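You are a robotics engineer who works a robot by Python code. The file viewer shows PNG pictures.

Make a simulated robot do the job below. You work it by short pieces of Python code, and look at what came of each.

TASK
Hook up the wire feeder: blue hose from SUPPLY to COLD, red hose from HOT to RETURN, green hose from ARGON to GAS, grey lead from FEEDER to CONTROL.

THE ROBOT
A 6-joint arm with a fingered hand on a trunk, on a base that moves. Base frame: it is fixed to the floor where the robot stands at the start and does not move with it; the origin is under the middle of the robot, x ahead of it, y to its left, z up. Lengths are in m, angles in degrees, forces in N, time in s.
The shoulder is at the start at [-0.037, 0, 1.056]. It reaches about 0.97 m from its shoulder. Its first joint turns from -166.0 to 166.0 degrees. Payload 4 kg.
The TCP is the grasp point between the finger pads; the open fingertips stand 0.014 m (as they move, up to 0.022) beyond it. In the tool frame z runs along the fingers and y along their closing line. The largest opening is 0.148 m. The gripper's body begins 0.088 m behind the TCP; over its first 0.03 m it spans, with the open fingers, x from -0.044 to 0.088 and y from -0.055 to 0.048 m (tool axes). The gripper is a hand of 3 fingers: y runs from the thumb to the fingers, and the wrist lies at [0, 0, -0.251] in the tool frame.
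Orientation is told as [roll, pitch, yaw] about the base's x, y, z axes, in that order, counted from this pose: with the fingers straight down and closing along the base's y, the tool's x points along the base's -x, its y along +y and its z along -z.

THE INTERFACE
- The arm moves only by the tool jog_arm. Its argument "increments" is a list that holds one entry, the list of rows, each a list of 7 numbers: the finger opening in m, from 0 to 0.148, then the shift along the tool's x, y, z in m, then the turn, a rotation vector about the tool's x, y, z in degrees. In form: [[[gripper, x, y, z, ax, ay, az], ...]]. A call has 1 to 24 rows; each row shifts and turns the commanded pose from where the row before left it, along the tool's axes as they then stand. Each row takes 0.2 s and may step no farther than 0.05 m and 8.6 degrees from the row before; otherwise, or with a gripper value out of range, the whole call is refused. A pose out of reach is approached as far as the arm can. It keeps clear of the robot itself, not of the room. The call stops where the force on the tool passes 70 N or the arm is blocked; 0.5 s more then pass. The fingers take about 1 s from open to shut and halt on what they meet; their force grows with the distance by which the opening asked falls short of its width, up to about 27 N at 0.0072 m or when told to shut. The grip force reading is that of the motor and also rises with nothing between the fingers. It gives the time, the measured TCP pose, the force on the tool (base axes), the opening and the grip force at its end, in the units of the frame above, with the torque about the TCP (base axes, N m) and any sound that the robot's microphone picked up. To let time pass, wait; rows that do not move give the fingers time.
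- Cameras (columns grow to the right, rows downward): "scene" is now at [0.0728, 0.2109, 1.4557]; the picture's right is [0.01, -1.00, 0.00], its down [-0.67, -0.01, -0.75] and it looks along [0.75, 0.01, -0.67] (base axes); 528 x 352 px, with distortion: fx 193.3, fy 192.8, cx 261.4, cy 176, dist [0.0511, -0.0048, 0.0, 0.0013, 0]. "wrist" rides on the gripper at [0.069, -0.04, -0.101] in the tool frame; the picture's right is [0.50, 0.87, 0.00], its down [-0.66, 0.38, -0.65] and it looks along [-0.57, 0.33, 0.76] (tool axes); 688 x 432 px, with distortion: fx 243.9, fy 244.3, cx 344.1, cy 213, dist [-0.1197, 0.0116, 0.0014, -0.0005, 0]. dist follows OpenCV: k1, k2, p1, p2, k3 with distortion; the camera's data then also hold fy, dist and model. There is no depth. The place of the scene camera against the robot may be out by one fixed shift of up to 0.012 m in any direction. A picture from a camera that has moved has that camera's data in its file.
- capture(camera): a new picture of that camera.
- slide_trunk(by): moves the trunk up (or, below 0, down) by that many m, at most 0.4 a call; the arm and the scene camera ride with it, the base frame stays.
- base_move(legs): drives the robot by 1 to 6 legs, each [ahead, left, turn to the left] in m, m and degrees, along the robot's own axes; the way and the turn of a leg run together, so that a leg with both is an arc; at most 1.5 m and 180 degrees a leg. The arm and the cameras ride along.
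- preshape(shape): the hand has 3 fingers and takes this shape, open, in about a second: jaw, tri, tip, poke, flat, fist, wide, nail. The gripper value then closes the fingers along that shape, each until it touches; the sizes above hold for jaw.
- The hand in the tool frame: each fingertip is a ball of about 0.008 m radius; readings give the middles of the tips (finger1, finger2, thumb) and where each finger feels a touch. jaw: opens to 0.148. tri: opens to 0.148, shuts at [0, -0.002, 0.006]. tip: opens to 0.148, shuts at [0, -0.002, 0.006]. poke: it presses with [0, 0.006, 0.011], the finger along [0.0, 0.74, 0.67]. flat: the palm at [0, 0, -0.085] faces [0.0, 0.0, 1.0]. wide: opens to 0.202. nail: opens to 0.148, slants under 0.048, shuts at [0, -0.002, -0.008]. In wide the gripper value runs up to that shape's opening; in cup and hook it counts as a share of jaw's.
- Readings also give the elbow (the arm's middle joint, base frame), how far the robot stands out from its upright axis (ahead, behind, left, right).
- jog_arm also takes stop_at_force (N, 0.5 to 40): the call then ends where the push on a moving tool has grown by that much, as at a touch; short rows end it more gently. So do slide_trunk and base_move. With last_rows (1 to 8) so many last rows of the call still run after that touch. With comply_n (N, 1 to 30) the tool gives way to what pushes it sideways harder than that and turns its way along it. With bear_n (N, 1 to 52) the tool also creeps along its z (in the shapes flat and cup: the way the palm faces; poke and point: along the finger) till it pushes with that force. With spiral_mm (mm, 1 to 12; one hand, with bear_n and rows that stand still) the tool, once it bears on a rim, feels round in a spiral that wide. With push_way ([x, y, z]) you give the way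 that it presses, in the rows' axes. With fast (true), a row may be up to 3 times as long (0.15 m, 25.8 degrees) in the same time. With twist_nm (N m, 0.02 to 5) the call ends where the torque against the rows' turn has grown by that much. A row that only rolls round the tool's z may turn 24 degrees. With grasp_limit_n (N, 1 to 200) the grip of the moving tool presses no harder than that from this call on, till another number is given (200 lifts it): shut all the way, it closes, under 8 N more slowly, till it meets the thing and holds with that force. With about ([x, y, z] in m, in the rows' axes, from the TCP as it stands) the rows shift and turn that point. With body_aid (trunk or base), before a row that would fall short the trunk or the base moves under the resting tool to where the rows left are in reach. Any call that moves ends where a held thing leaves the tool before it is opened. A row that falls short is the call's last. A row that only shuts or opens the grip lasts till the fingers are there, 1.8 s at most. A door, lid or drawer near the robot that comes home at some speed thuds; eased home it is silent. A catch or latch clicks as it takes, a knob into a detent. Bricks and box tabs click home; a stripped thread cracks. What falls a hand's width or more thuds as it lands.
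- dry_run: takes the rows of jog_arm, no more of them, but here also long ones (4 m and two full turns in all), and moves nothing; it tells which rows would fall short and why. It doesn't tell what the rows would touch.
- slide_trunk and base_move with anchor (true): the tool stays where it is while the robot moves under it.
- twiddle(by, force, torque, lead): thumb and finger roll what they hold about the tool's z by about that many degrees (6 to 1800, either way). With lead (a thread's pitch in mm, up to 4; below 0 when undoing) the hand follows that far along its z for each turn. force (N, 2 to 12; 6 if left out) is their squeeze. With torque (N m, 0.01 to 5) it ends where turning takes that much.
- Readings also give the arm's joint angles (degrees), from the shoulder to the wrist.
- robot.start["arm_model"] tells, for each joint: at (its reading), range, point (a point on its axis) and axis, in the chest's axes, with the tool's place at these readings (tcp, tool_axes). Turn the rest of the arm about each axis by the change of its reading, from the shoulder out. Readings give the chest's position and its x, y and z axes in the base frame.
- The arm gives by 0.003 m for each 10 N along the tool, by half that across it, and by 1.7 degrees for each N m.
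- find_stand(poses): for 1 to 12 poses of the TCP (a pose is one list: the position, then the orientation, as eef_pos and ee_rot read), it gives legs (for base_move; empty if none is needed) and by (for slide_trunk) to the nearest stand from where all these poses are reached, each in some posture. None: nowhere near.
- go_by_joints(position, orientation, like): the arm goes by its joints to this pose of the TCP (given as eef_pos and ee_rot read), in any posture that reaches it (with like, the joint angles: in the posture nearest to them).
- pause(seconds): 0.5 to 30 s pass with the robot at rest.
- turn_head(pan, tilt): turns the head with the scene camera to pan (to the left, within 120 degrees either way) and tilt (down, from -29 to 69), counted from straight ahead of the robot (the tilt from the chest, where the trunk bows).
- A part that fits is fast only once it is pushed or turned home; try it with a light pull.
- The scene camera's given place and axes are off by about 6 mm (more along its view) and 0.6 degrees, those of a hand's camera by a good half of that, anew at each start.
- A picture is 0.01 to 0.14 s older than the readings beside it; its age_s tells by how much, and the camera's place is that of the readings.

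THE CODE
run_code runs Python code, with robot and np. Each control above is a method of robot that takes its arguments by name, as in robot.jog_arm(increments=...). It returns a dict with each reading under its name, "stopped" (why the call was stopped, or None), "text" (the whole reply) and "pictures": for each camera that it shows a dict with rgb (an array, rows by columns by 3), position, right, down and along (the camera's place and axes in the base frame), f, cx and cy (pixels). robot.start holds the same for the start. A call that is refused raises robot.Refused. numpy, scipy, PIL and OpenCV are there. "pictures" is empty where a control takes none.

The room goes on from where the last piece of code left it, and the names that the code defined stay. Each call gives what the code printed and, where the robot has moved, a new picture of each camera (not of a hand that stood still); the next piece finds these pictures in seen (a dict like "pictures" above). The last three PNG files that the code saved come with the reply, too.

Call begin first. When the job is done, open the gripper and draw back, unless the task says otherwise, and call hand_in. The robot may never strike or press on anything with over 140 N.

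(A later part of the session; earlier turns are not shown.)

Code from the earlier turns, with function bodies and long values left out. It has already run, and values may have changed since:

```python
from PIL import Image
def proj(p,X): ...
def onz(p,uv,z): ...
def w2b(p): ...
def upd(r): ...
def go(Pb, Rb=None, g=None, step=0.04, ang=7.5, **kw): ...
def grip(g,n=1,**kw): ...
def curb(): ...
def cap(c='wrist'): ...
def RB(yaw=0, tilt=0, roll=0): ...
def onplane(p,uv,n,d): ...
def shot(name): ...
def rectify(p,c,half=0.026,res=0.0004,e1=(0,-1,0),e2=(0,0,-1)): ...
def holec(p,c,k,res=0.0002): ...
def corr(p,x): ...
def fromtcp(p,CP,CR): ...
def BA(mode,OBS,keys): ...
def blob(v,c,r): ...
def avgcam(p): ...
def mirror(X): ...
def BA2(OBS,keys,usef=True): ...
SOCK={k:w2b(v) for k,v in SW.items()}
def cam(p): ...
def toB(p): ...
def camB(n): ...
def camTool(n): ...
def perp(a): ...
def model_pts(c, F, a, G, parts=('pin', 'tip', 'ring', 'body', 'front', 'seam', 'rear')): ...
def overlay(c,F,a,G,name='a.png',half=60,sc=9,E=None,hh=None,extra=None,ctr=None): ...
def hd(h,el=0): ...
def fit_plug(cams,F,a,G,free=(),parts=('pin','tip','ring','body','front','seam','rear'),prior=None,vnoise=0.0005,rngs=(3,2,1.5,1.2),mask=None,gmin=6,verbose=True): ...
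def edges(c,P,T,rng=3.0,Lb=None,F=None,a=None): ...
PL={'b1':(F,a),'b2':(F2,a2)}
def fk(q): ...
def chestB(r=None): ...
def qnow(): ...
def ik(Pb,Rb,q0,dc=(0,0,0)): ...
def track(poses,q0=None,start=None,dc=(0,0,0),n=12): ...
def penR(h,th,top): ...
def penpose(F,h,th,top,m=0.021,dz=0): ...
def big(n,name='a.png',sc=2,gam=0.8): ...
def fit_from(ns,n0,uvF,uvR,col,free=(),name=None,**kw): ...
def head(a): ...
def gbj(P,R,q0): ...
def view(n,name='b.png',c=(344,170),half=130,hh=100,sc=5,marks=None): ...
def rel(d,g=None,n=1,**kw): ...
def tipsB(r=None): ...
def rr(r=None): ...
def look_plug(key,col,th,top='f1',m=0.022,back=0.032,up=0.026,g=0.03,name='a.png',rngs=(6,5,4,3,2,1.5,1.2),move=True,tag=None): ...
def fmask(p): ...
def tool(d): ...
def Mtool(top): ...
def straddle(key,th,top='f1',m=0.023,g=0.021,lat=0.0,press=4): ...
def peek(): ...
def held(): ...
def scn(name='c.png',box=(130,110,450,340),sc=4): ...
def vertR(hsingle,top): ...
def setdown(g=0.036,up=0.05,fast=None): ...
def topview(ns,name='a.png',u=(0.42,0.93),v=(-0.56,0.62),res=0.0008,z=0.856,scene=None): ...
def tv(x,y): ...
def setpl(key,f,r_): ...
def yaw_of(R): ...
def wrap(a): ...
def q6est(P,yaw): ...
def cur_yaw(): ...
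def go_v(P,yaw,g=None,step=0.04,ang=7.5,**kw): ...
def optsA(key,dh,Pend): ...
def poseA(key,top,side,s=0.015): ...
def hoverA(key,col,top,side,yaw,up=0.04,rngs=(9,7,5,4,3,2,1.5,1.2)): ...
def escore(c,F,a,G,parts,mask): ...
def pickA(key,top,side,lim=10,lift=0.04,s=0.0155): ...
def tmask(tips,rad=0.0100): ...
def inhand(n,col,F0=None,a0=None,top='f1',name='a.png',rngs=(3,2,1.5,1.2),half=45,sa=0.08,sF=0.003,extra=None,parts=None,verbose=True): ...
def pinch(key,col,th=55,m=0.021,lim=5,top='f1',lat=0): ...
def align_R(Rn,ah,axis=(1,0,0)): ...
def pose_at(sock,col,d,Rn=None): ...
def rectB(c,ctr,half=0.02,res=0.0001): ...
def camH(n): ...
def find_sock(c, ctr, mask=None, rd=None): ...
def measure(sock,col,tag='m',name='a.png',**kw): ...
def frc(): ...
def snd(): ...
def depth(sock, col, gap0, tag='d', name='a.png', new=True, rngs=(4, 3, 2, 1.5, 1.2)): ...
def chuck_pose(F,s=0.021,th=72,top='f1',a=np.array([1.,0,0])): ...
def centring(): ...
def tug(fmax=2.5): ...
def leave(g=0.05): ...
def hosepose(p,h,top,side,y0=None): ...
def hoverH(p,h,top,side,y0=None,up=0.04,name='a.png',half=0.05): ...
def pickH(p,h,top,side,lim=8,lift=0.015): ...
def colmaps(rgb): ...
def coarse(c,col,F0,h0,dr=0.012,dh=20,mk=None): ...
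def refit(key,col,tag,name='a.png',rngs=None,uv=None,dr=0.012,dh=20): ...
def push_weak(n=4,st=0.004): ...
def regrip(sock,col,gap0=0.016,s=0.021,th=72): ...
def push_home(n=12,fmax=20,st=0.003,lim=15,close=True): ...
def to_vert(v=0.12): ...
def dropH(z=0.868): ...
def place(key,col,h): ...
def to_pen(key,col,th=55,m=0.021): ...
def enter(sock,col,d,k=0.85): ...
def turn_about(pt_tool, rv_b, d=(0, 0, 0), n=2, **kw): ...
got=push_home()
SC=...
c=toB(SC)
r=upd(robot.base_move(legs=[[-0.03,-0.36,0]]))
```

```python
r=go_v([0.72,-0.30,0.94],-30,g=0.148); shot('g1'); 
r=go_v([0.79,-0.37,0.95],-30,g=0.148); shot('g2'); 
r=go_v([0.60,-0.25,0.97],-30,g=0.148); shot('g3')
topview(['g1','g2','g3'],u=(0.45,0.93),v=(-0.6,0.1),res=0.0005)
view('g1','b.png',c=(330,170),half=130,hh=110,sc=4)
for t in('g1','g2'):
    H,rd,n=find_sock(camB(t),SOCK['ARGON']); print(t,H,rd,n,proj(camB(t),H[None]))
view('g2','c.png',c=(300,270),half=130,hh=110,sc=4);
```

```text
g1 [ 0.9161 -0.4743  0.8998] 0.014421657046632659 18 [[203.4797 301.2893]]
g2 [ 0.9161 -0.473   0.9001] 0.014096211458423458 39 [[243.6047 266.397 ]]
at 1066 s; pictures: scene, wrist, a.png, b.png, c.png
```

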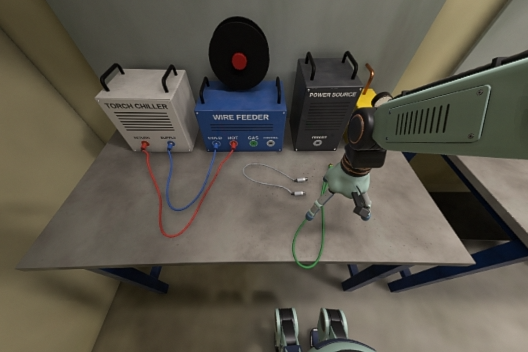

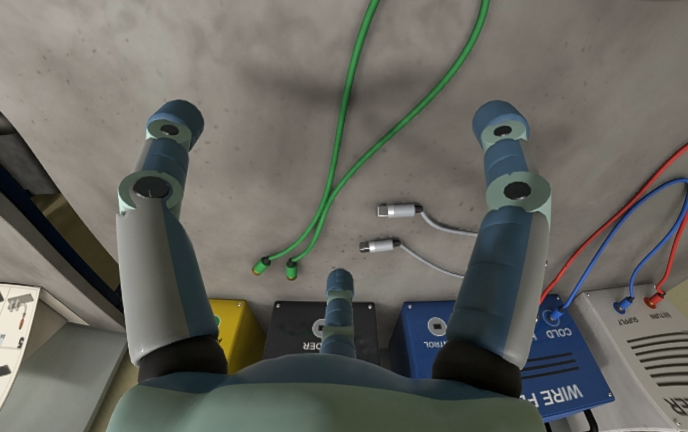

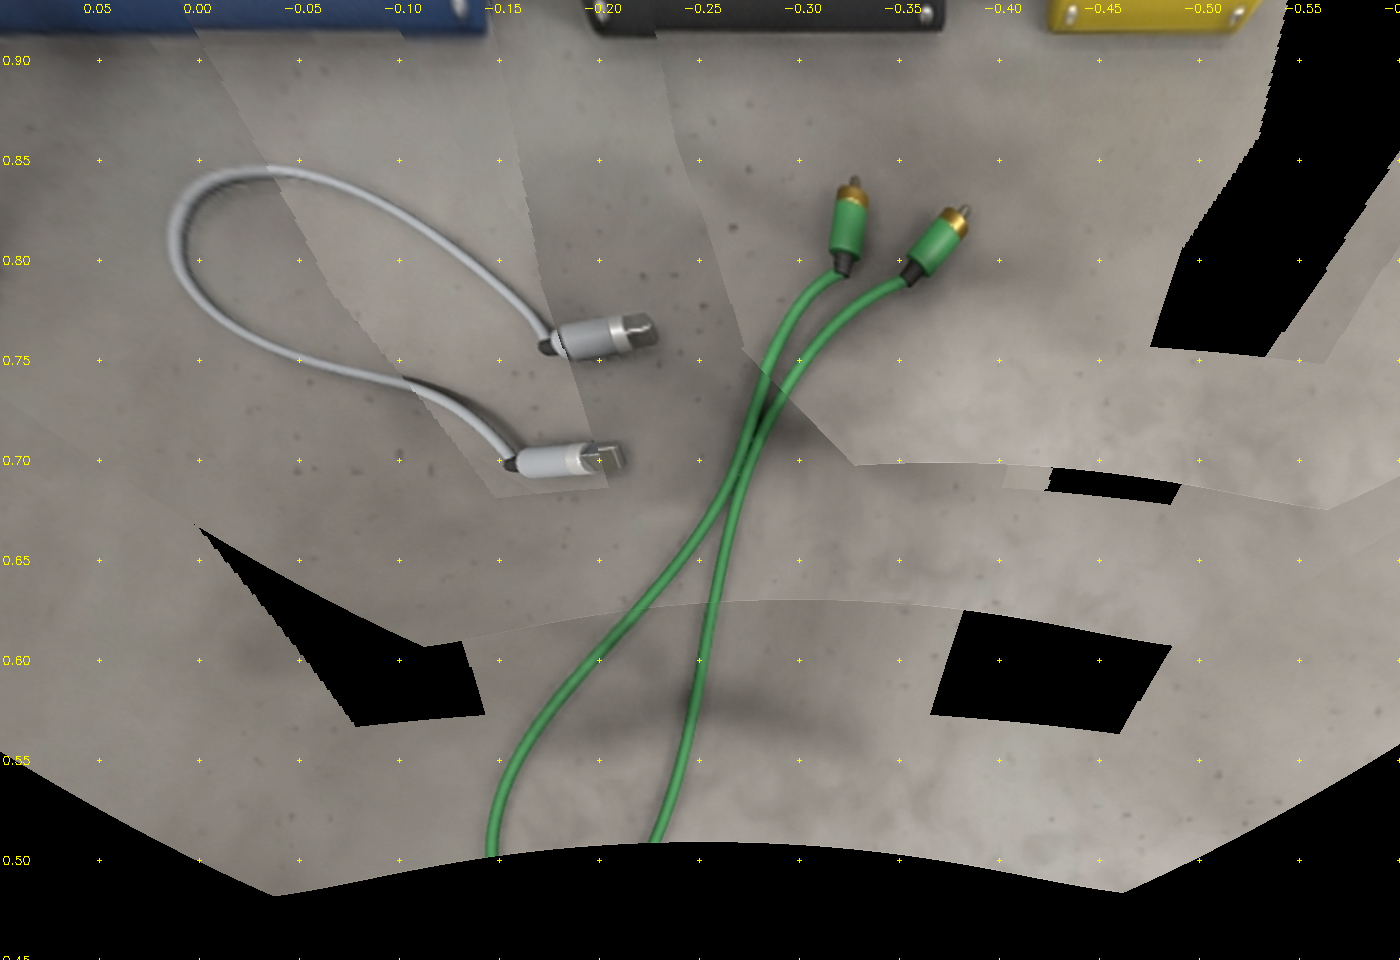

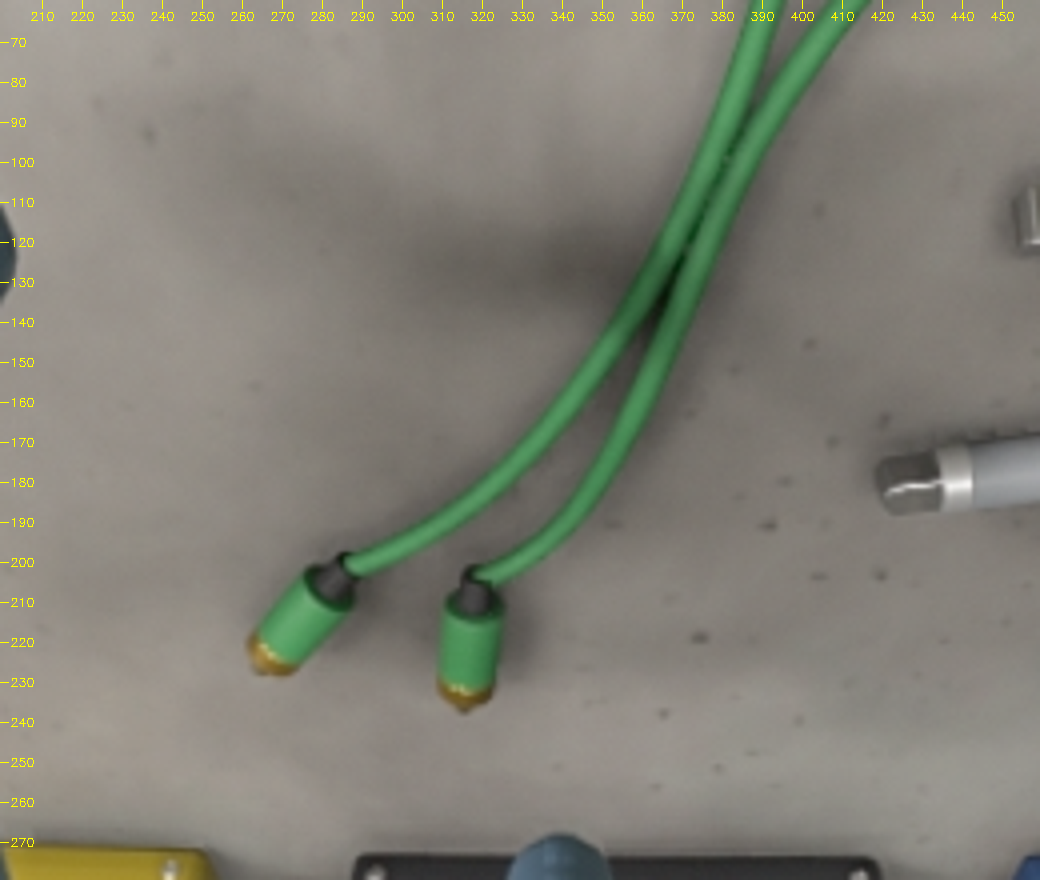

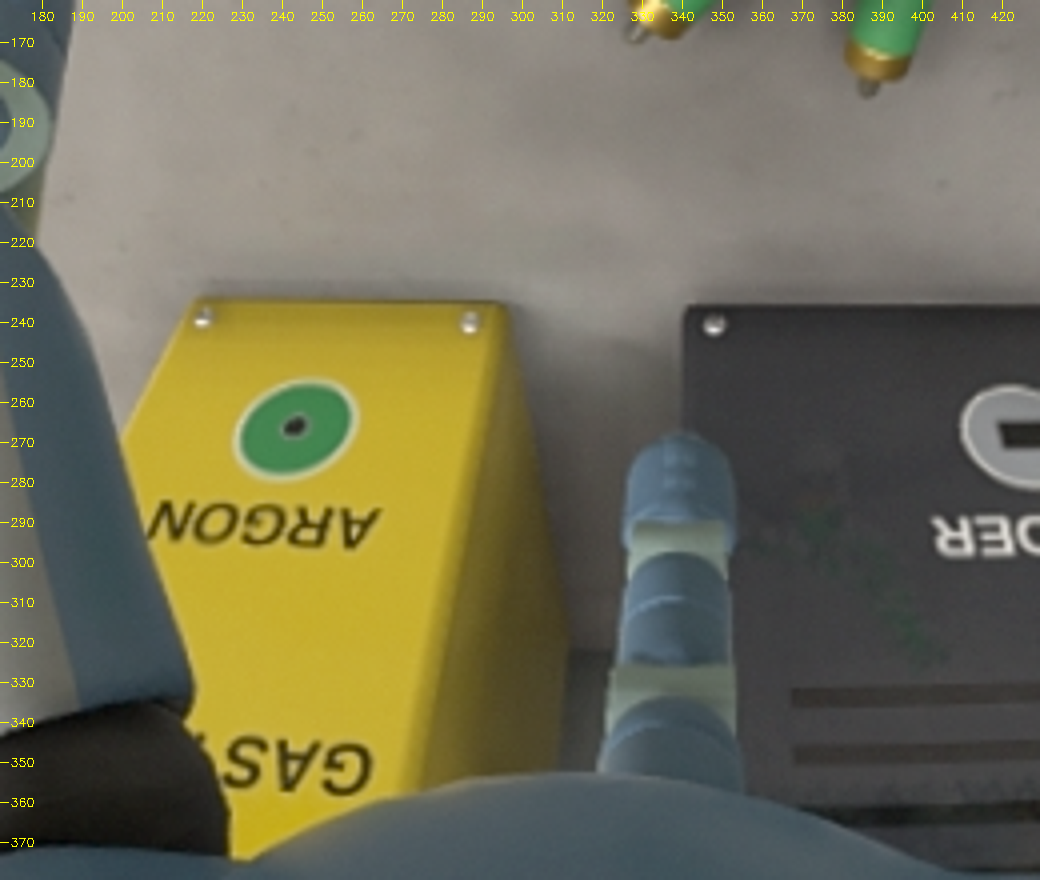

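```python
SOCK['ARGON']=np.array([0.9161,-0.4735,0.8998])
setpl('g1',(961,214),(920,266)); setpl('g2',(853,190),(846,255)); print(optsA('g1',20,[0.81,-0.46]))
def q6est2(P,yaw):
    c=chestB()[0]; return -yaw-87+np.degrees(np.arctan2(P[1]-c[1],P[0]-c[0]))
hoverA('g1','green','th',1,140-0) if False else hoverA('g1','green','f1',1,-100)
```

```text
g1 [ 0.823  -0.3805  0.858 ] -38
g2 [ 0.835  -0.3265  0.858 ] -6
[('th', 1, -218, array([115.,  88.])), ('th', -1, -38, array([-65., -92.])), ('f1', 1, -98, array([ -5., -32.])), ('f2', 1, 22, array([-125., -152.])), ('f2', -1, -158, array([55., 28.]))]
 coarse 90.5 [ 0.819  -0.3775  0.858 ] -38
g1 F [ 0.8189 -0.3774  0.8576] head -40.4 score 19.0
at 1069 s; pictures: scene, wrist, a.png
```

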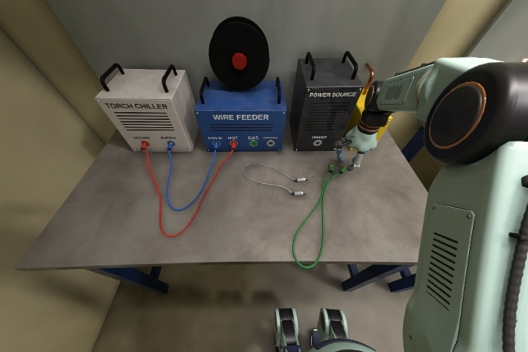

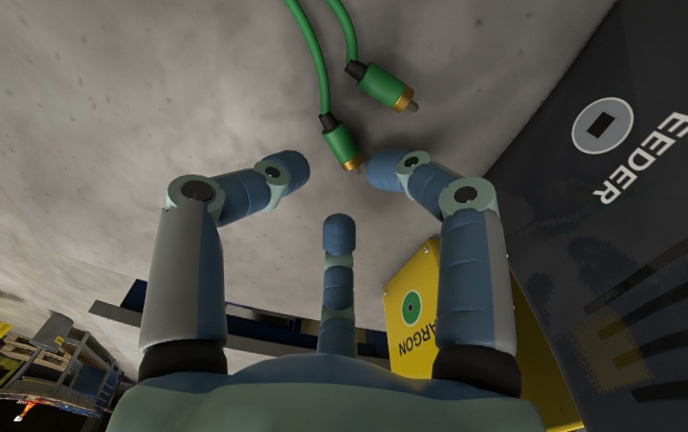

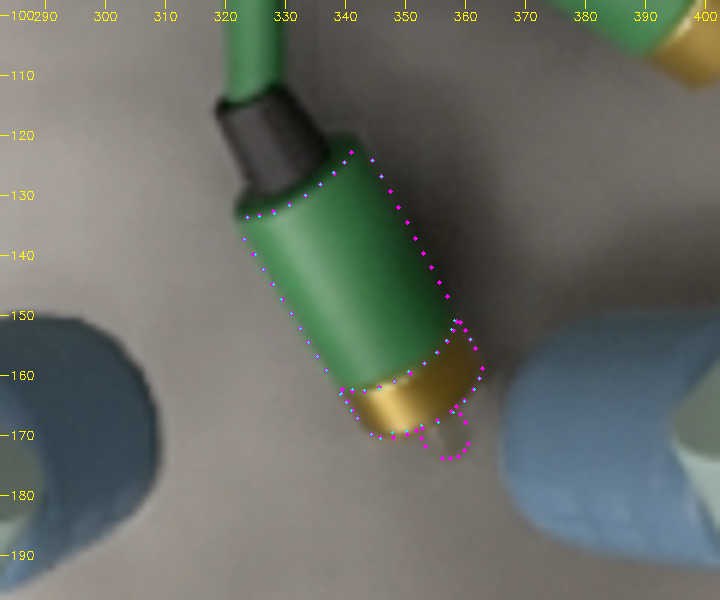

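```python
ok=pickA('g1','f1',1,lift=0.012); y=cur_yaw(); print(ok,y)
if ok:
    r=go_v([0.78,-0.47,0.877],y,step=0.01,ang=5); print(rr())
    r=go_v([0.818,-0.465,0.877],y+3,step=0.01,ang=5); print(rr())
    place('g1','green',-38)
    r=go_v([0.74,-0.40,0.99],-30,g=0.148); shot('t1'); topview(['t1'],u=(0.62,0.93),v=(-0.6,-0.15),res=0.0004)
```

```text
STOP stopped in row 7: the force on the tool changed by as much as was asked; the commanded pose now lies on the row's line, as far along as the tool got
[0.8592 0.8584 0.8584] r [0.0256 0.0265 0.0257] z [0.0052 0.0062 0.0061] gap 0.0362 gf 0.1 t 1073.0 touch [[0.0217, 0.0109, 0.0152], None, None]
r [0.0192 0.0113 0.013 ] z [0.006  0.0023 0.0022] gap 0.0205 gf 10.0 t 1075.5 touch [[0.0132, 0.0073, 0.008], [-0.0062, 0.0059, 0.0036], [0.0046, -0.0104, 0.0044]]
r [0.0204 0.0103 0.0132] z [0.0054 0.0029 0.0041] gap 0.0203 gf 7.5 t 1077.4 touch [[0.0132, 0.0055, 0.006], [-0.0041, 0.0052, 0.0047], [0.0049, -0.0101, 0.0061]]
r [0.0204 0.0103 0.0132] z [0.0054 0.0022 0.0041] gap 0.0211 gf 7.0 t 1078.6 touch [[0.0129, 0.0065, 0.0065], [-0.0046, 0.0053, 0.004], [0.0056, -0.0095, 0.0054]]
True -100.07052359691478
r [0.0188 0.0103 0.0132] z [0.0058 0.0022 0.0041] gap 0.0212 gf 6.4 t 1081.0 touch [[0.0128, 0.0062, 0.0062], [-0.005, 0.0062, 0.0041], [0.0057, -0.011, 0.0048]]
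r [0.0205 0.0103 0.0132] z [0.0058 0.0022 0.0041] gap 0.0206 gf 6.8 t 1082.4 touch [[0.0129, 0.005, 0.0056], [-0.0045, 0.0052, 0.005], [0.005, -0.0099, 0.0048]]
STOP stopped in row 8: the force on the tool changed by as much as was asked; the commanded pose now lies on the row's line, as far along as the tool got
r [0.0205 0.0095 0.0128] z [0.0058 0.0023 0.0035] gap 0.0206 gf 8.4 t 1084.4 touch [[0.0139, 0.0059, 0.0077], [-0.0042, 0.0054, 0.0051], [0.0054, -0.011, 0.0048]]
 coarse 90.6 [ 0.8301 -0.4662  0.858 ] -38
g1 F [ 0.8299 -0.4661  0.8576] head -40.2 score 23.3
at 1091 s; pictures: scene, wrist, b.png, a.png
```

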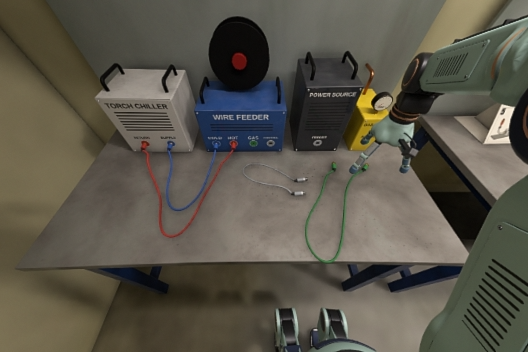

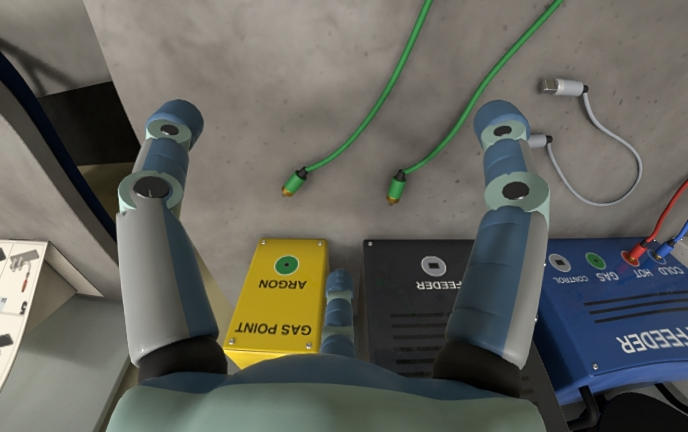

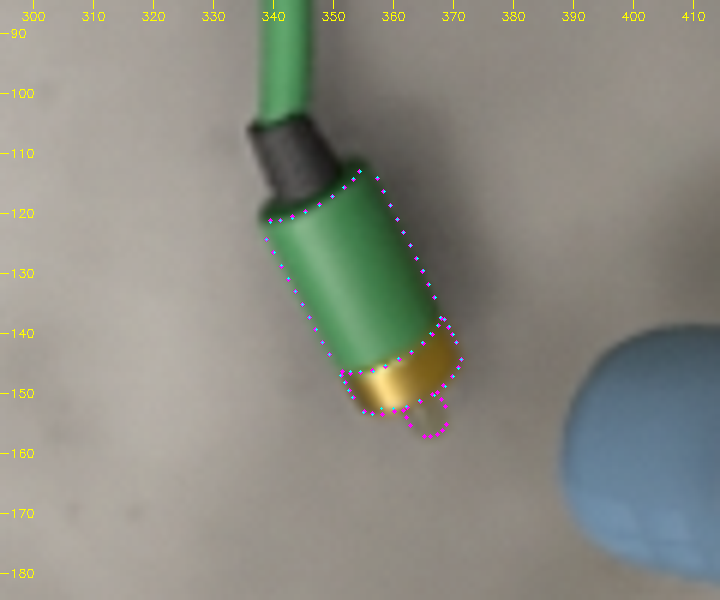

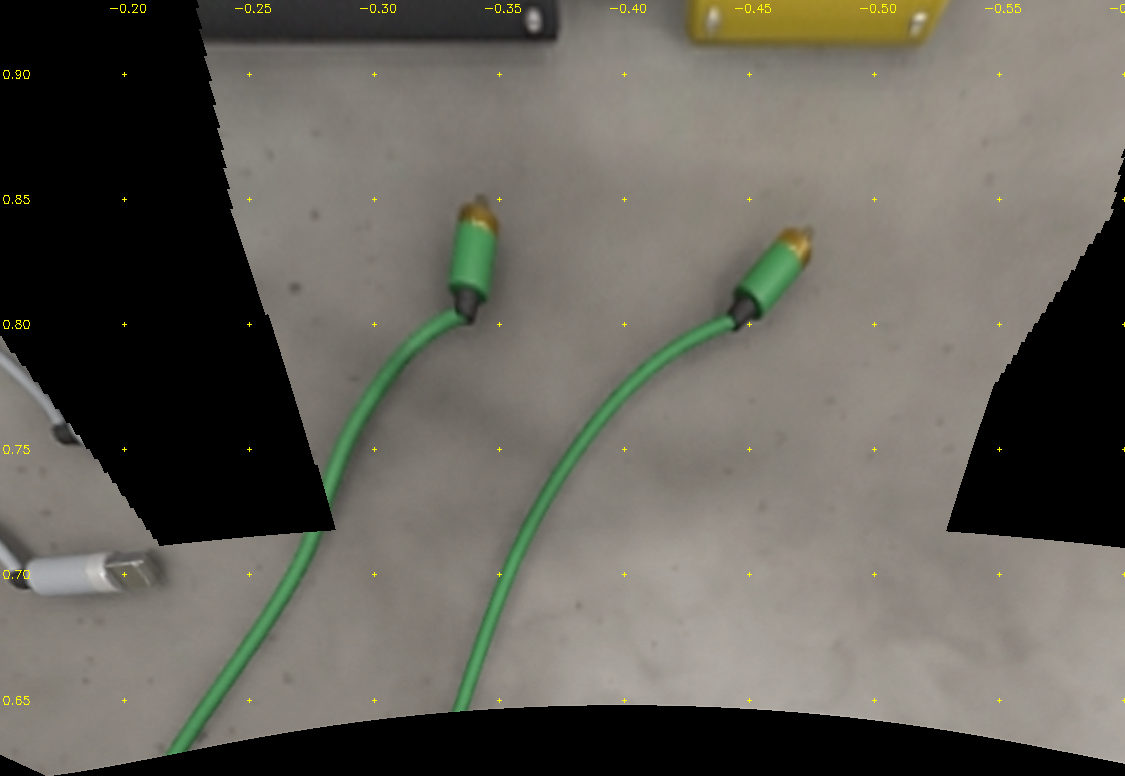

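```python
F,a=PL['g1']; P,R=penpose(F,head(a),55,'f1'); Ps=np.array([0.76,-0.41,1.01]); Rs=penR(-25,60,'f1')
q,e=ik(Ps,Rs,[10,15,125,0,-35,60]); print(q.round(),e)
Pi,Ri=penpose(SOCK['ARGON']-[0.01,0,0],0,55,'f1'); Pc,Rc_=chuck_pose(SOCK['ARGON']-[0.005,0,0])
track([(P+[0,0,0.03],R),(P,R),(Pi,Ri),(Pc,Rc_)],q0=q,start=(np.array(Ps),Rs))
r=go_v([0.72,-0.38,1.04],-30,g=0.03)
gbj(Ps,Rs,q)
look_plug('g1','green',55,m=0.022,name='c.png')
```

```text
[ 10.   5. 134.  23. -29.  48.] 9.247587889475393e-13
q [  8.  26. 118.  48. -34.  38.] margin [154.  90.  14. 116.  81. 125.] min|q5| 30 err 0.0 elbow [ 0.47 -0.29  1.34] wrist [ 0.66 -0.32  1.04]
q [  8.  30. 117.  44. -36.  42.] margin [156.  88.  29. 116.  79. 130.] min|q5| 34 err 0.0 elbow [ 0.49 -0.29  1.32] wrist [ 0.66 -0.32  1.01]
q [ 25.  32. 104. -54. -29.  99.] margin [139.  86.  30. 110.  80.  73.] min|q5| 27 err 0.0 elbow [ 0.48 -0.36  1.31] wrist [ 0.68 -0.47  1.05]
q [ 26.  39. 109. -34. -54.  78.] margin [138.  79.  38. 113.  61.  76.] min|q5| 31 err 0.0 elbow [ 0.5  -0.37  1.28] wrist [ 0.65 -0.47  0.98]
ik [ 10.   5. 134.  23. -29.  48.] 1.0521263432716096e-07
t 1095.1 posB [ 0.7595 -0.4097  1.0094] rpy [41.1, 48.7, -144.1] F_B [0.1 0.4 0.1] T_B [-0.02  0.02  0.  ] gap 0.0304 gf 0.2 stop None
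[10.5, 4.4, 0.0, 133.8, 23.2, -29.2, 48.2]
 coarse 90.9 [ 0.8305 -0.4653  0.858 ] -36
g1 F [ 0.8303 -0.4662  0.8577] head -40.4 score 24.2
at 1097 s; pictures: scene, wrist, c.png
```

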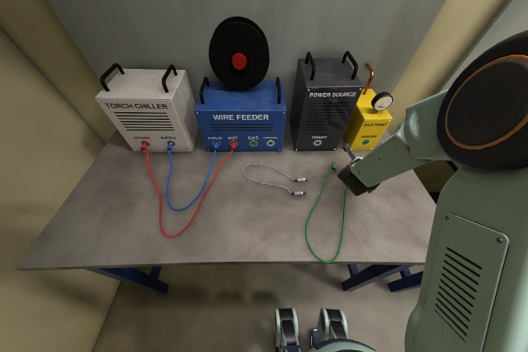

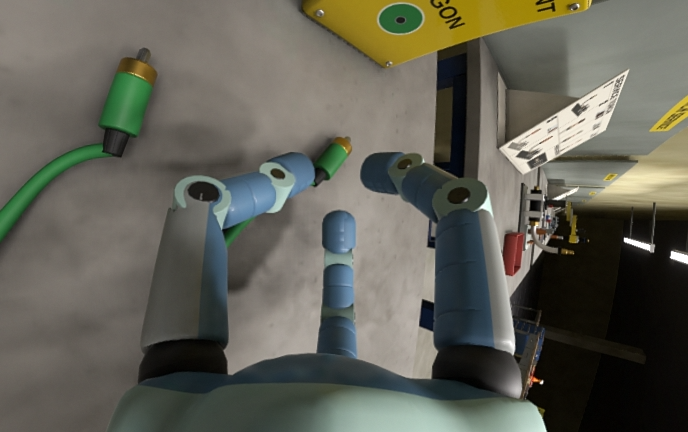

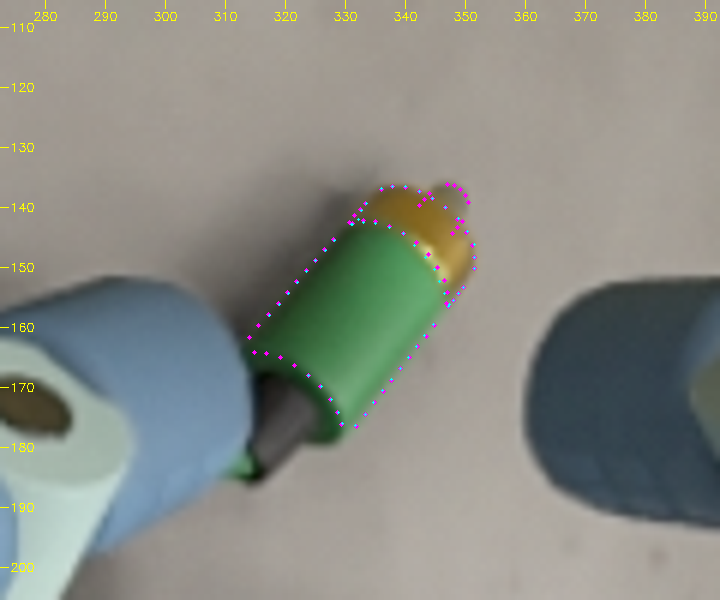

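```python
print(pinch('g1','green',m=0.0225))
```

```text
r [0.0185 0.0184 0.0166] z [0.0062 0.0056 0.0064] gap 0.0202 gf 0.1 t 1098.6 touch None
STOP stopped in row 8: the force on the tool changed by as much as was asked; the commanded pose now lies on the row's line, as far along as the tool got
[[ 0.8243 -0.4632  0.8817]
 [ 0.8016 -0.4641  0.8591]
 [ 0.8216 -0.4398  0.8597]]
r [0.0185 0.0184 0.0184] z [0.0062 0.0056 0.0048] gap 0.0221 gf 0.1 t 1101.9 touch [None, None, [-0.005, -0.02, 0.0145]]
r [0.0128 0.0168 0.0153] z [0.0043 0.0054 0.0047] gap 0.0188 gf 5.0 t 1103.9 touch [None, [-0.0113, 0.004, 0.0048], [-0.0036, -0.0135, 0.0091]]
 inhand theta 55.4 yaw -2.3 m 0.0237 lat -0.0006 M above axis 0.0019 tip [0.0091 0.0047 0.0333] n 37 score 20.4
r [0.0106 0.0162 0.0157] z [0.0037 0.0064 0.0052] gap 0.0169 gf 3.4 t 1105.9 touch [None, [-0.0109, 0.0025, 0.0063], [-0.0032, -0.0116, 0.006]]
 inhand theta 56.7 yaw -0.8 m 0.0241 lat 0.0 M above axis 0.0032 tip [0.0067 0.004  0.0356] n 37 score 25.7
True
at 1106 s; pictures: scene, wrist, b.png, a.png
```

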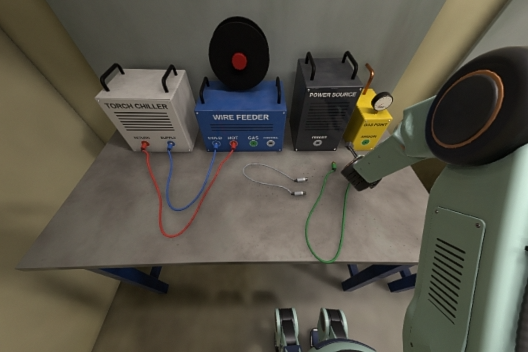

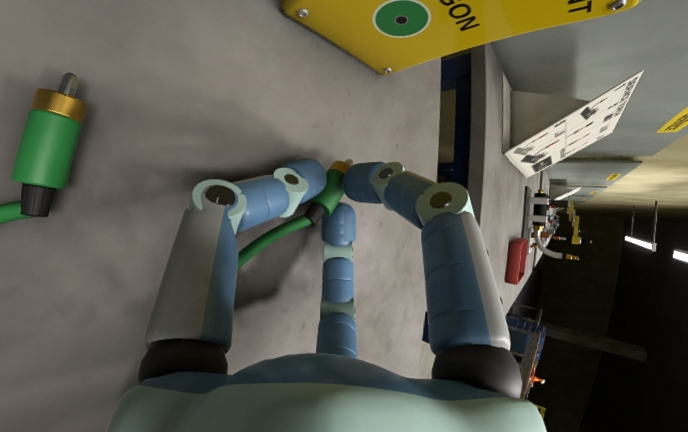

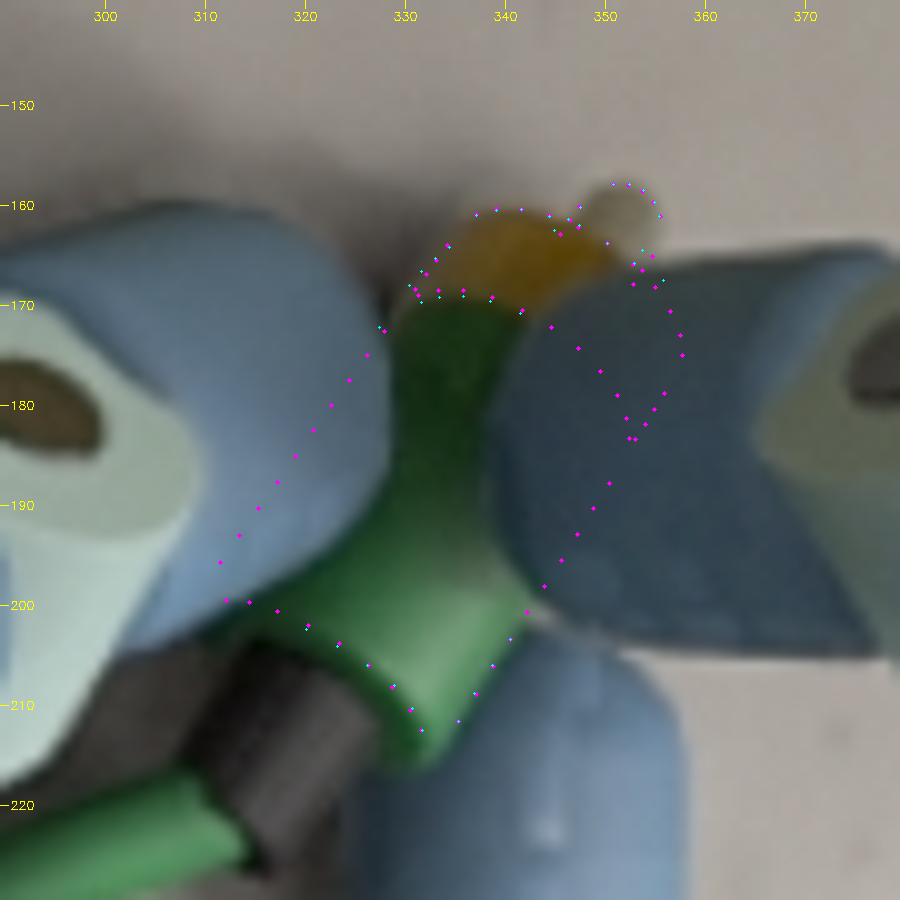

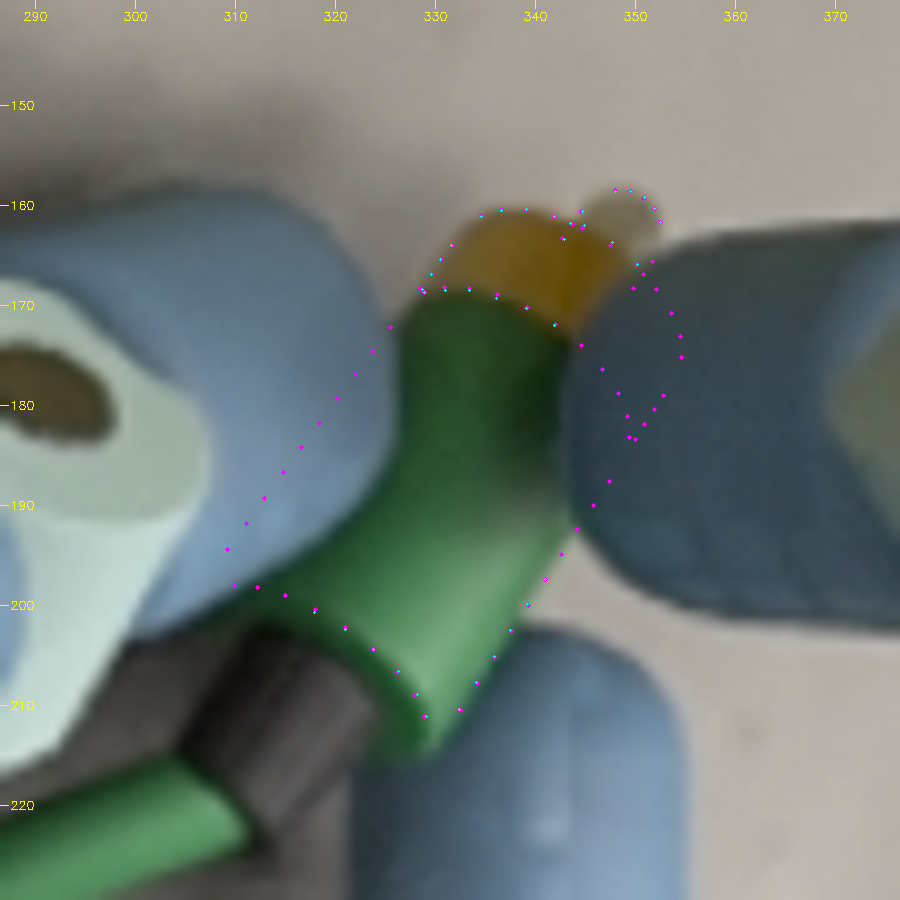

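```python
P,R=pose_at('ARGON','green',0.018)
P0,R0_=curb(); r=go([P[0]-0.015,P[1]+0.004,P[2]-0.004],penR(-28,56,'f1'),step=0.006,ang=2); print(rr())
if held():
    r=go(P,R,step=0.006,ang=2); print(rr())
    d,aw=measure('ARGON','green')
```

```text
r [0.0106 0.0162 0.0157] z [0.0037 0.0064 0.0052] gap 0.0169 gf 2.9 t 1107.9 touch [None, [-0.0109, 0.002, 0.0058], [-0.0024, -0.0115, 0.0063]]
r [0.0106 0.0165 0.0157] z [0.0037 0.0052 0.0052] gap 0.0172 gf 3.1 t 1111.2 touch [None, [-0.0104, 0.0036, 0.0066], [-0.0038, -0.0106, 0.0063]]
 inhand theta 56.5 yaw -0.1 m 0.0247 lat 0.0004 M above axis 0.0026 tip [0.0068 0.0044 0.0351] n 37 score 25.2
 hole [ 0.9161 -0.4734  0.8995] rd 0.01447 n 44 | hole-tip [0.0182 0.0001 0.0016] axis yaw -0.5 el -0.0 F [-0.1 -0.1 -0. ] gf 3.0
at 1112 s; pictures: scene, wrist, a.png
```

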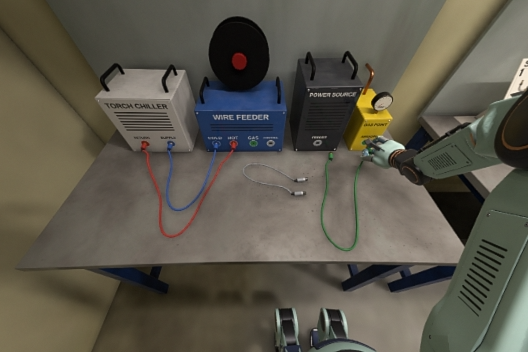

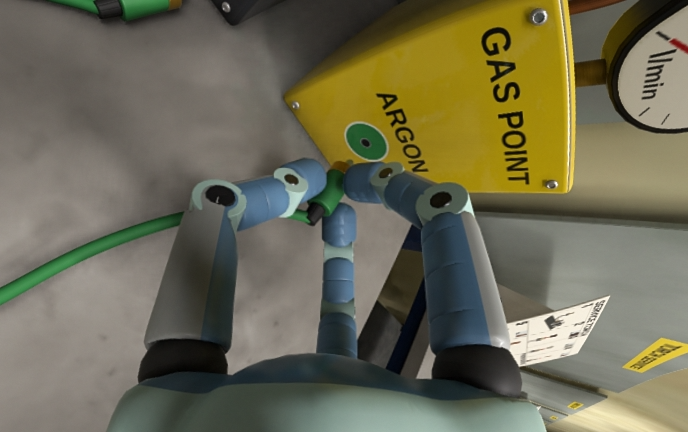

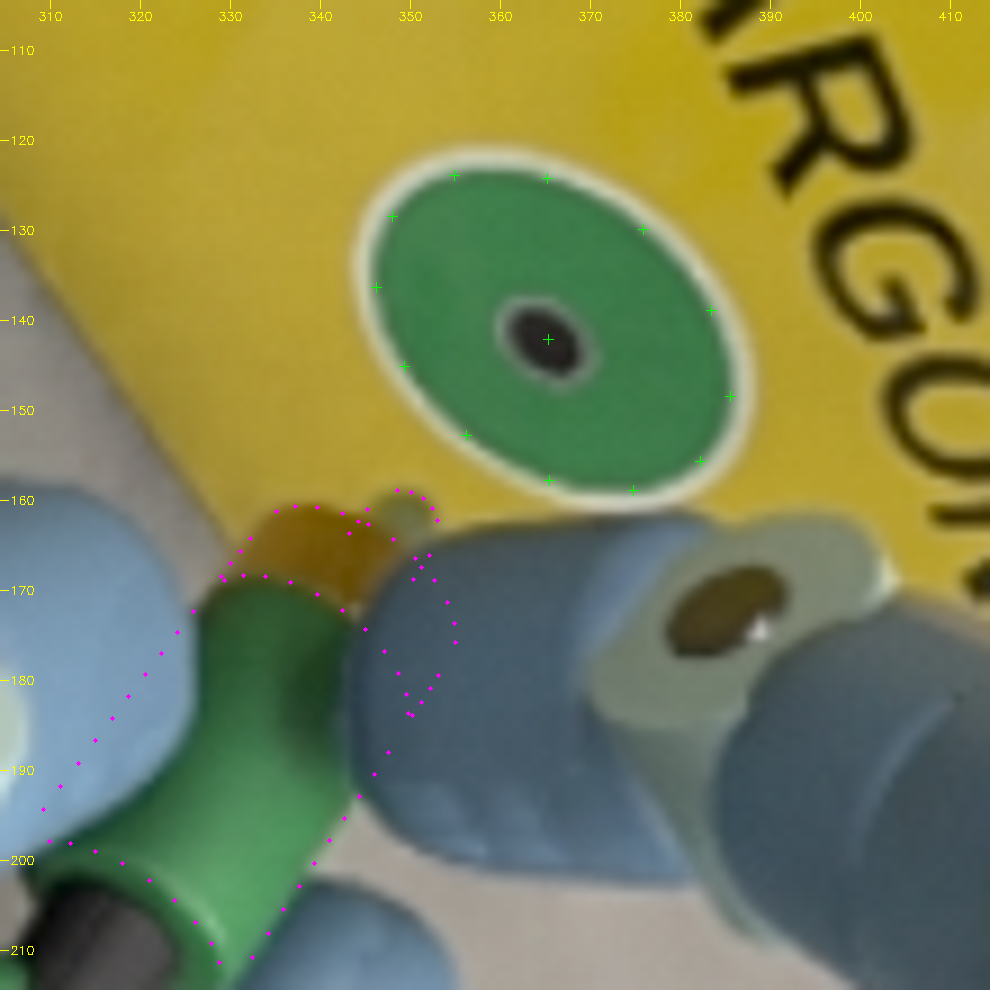

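```python
r=rel([d[0]-0.0035,d[1]*0.8,d[2]*0.8],n=4,stop_at_force=3); d,aw=measure('ARGON','green')
```

```text
inhand theta 57.4 yaw -0.9 m 0.0239 lat -0.0002 M above axis 0.0018 tip [0.0068 0.0041 0.0346] n 32 score 20.2
 hole [ 0.9161 -0.473   0.8987] rd 0.01434 n 27 | hole-tip [ 0.0032 -0.0004 -0.0006] axis yaw 0.2 el -0.9 F [-0.3  0.  -0.1] gf 3.2
at 1114 s; pictures: scene, wrist, a.png
```

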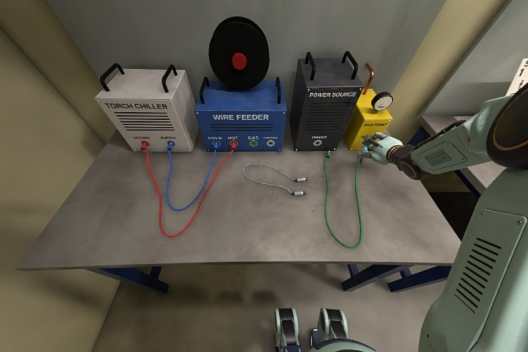

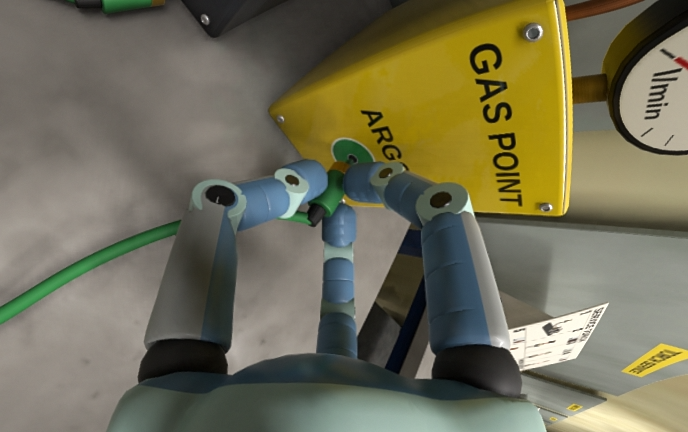

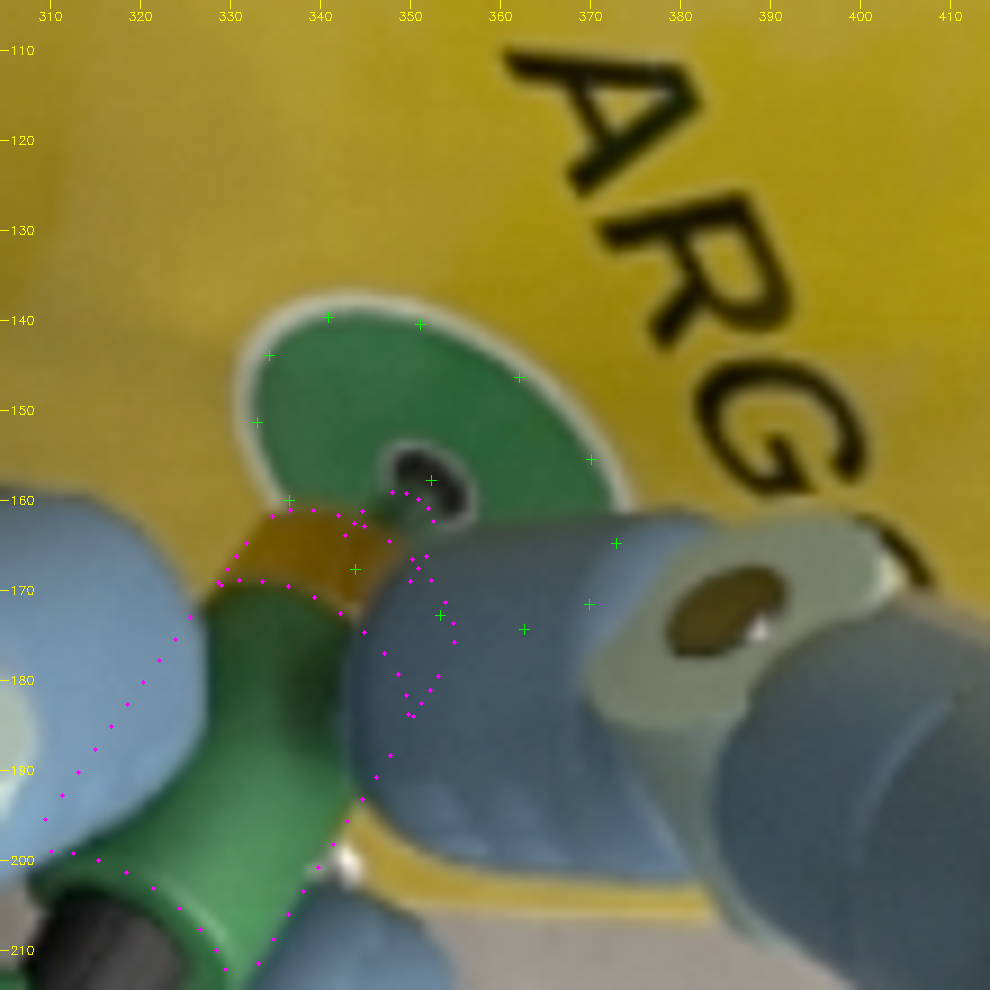

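```python
u0=curb()[0][0]; print(u0)
for i in range(6):
    r=rel([0.002,0.0,0.0],n=2,stop_at_force=4); r=upd(robot.pause(seconds=0.5)); f=w2b(r['mean force']); print(round(curb()[0][0]-u0,4),curb()[0].round(4),f.round(1),r['gripper_force'],r['stopped'],snd())
    if f[0]<-2.5: break
d,aw=measure('ARGON','green')
```

```text
0.8801198154699347
0.0015 [ 0.8816 -0.473   0.9126] [-0.5  0.4 -0.4] 3.1 None []
0.0028 [ 0.8829 -0.4725  0.9128] [ 0.1 -0.6 -0. ] 2.5 None []
0.0051 [ 0.8852 -0.4735  0.912 ] [-1.8  0.1 -0.3] 3.1 None []
0.0055 [ 0.8857 -0.4724  0.9127] [-3.3  0.2 -0.2] 4.5 None []
 inhand theta 59.2 yaw 1.5 m 0.0221 lat 0.0012 M above axis 0.002 tip [0.0053 0.004  0.0337] n 37 score 17.9
 hole [ 0.9161 -0.4732  0.8987] rd 0.01464 n 24 | hole-tip [-0.0011 -0.      0.    ] axis yaw -2.0 el -2.8 F [-3.8  0.4  0.1] gf 4.7
at 1119 s; pictures: scene, wrist, a.png
```

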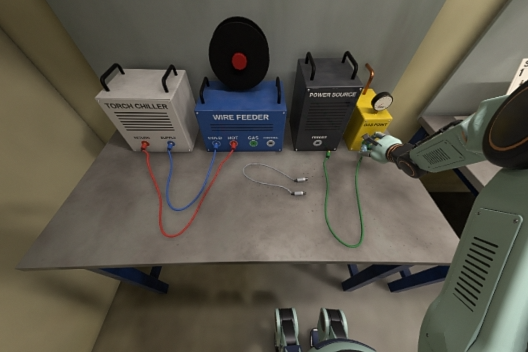

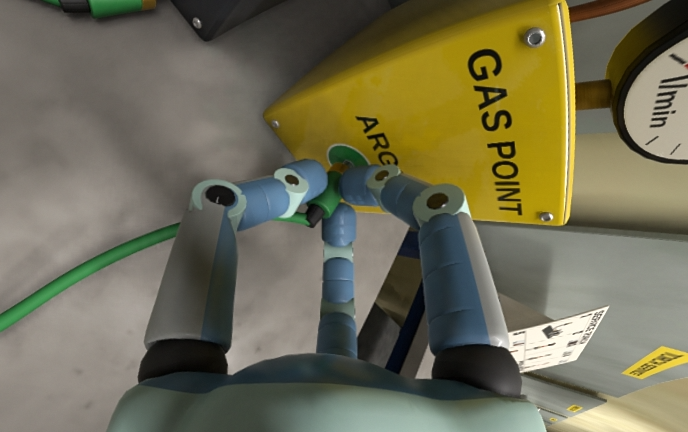

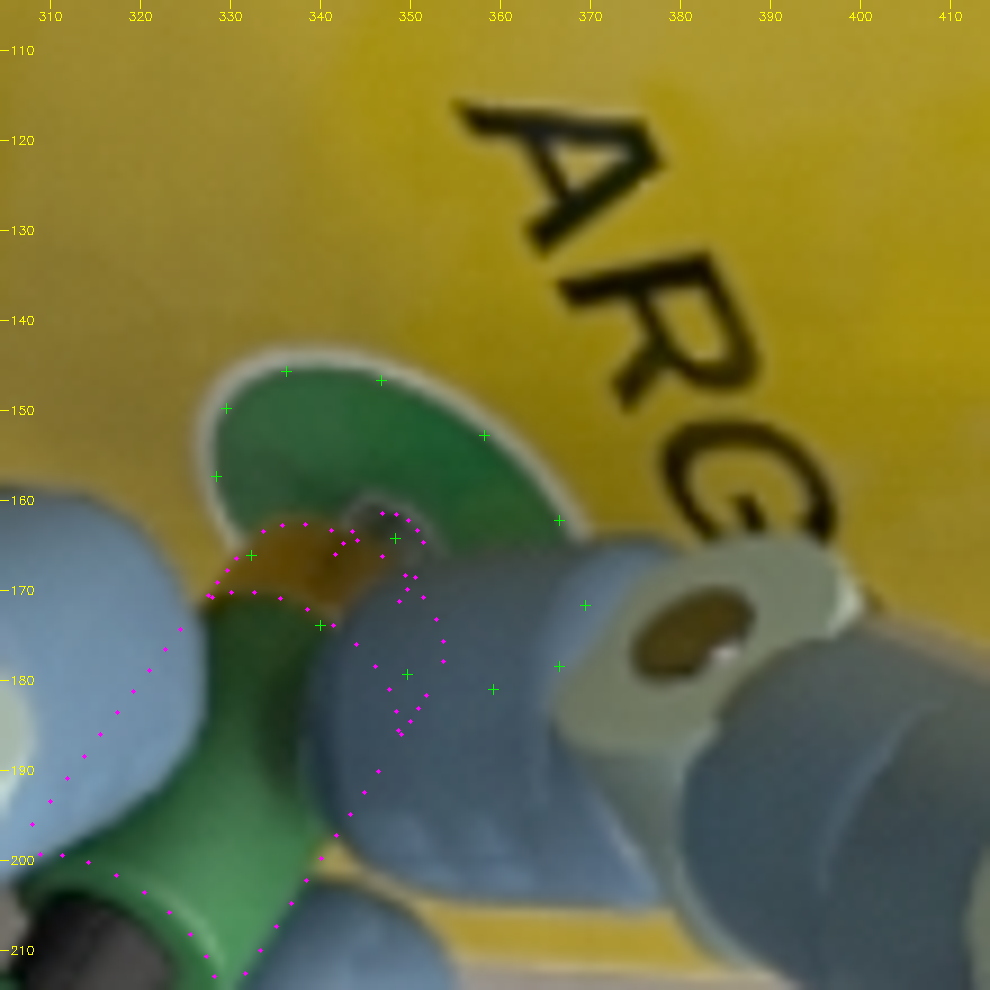

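```python
r=grip(0.0085,3,grasp_limit_n=9); r=upd(robot.pause(seconds=0.6)); print(rr(),w2b(r['mean force']).round(1),round(curb()[0][0]-u0,4))
shot('c0'); view('c0','b.png',c=(345,180),half=50,hh=45,sc=9)
for i in range(2):
    r=rel([0.0015,0.0,0.0],n=2,stop_at_force=5); r=upd(robot.pause(seconds=0.5)); f=w2b(r['mean force']); print(round(curb()[0][0]-u0,4),curb()[0].round(4),f.round(1),r['gripper_force'],r['stopped'],snd())
    if f[0]<-6.5: break
print(rr()); d,aw=measure('ARGON','green')
```

```text
r [0.006  0.0144 0.0149] z [0.0011 0.005  0.0049] gap 0.0168 gf 8.9 t 1120.5 touch [[0.0007, 0.0006, 0.008], [-0.0105, 0.0025, 0.0057], [-0.0031, -0.0104, 0.0047]] [-3.  -0.1  0.1] 0.0056
0.0069 [ 0.8871 -0.4735  0.9126] [-4.8  0.7  0.3] 9.0 None []
0.0091 [ 0.8892 -0.473   0.913 ] [-6.1  0.7  0.2] 8.6 None []
r [0.006  0.0144 0.0149] z [0.0011 0.005  0.0049] gap 0.0168 gf 8.6 t 1123.6 touch [[0.0004, 0.0011, 0.0067], [-0.0119, 0.0028, 0.0055], [-0.0024, -0.0105, 0.0058]]
 inhand theta 59.7 yaw 0.5 m 0.0219 lat 0.0005 M above axis 0.0028 tip [0.0053 0.0034 0.0335] n 29 score 13.6
 hole [ 0.9161 -0.4728  0.8994] rd 0.01441 n 27 | hole-tip [-0.0034  0.0003  0.0002] axis yaw -1.2 el -3.4 F [-5.9  0.3  0.6] gf 9.2
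at 1124 s; pictures: scene, wrist, b.png, a.png
```

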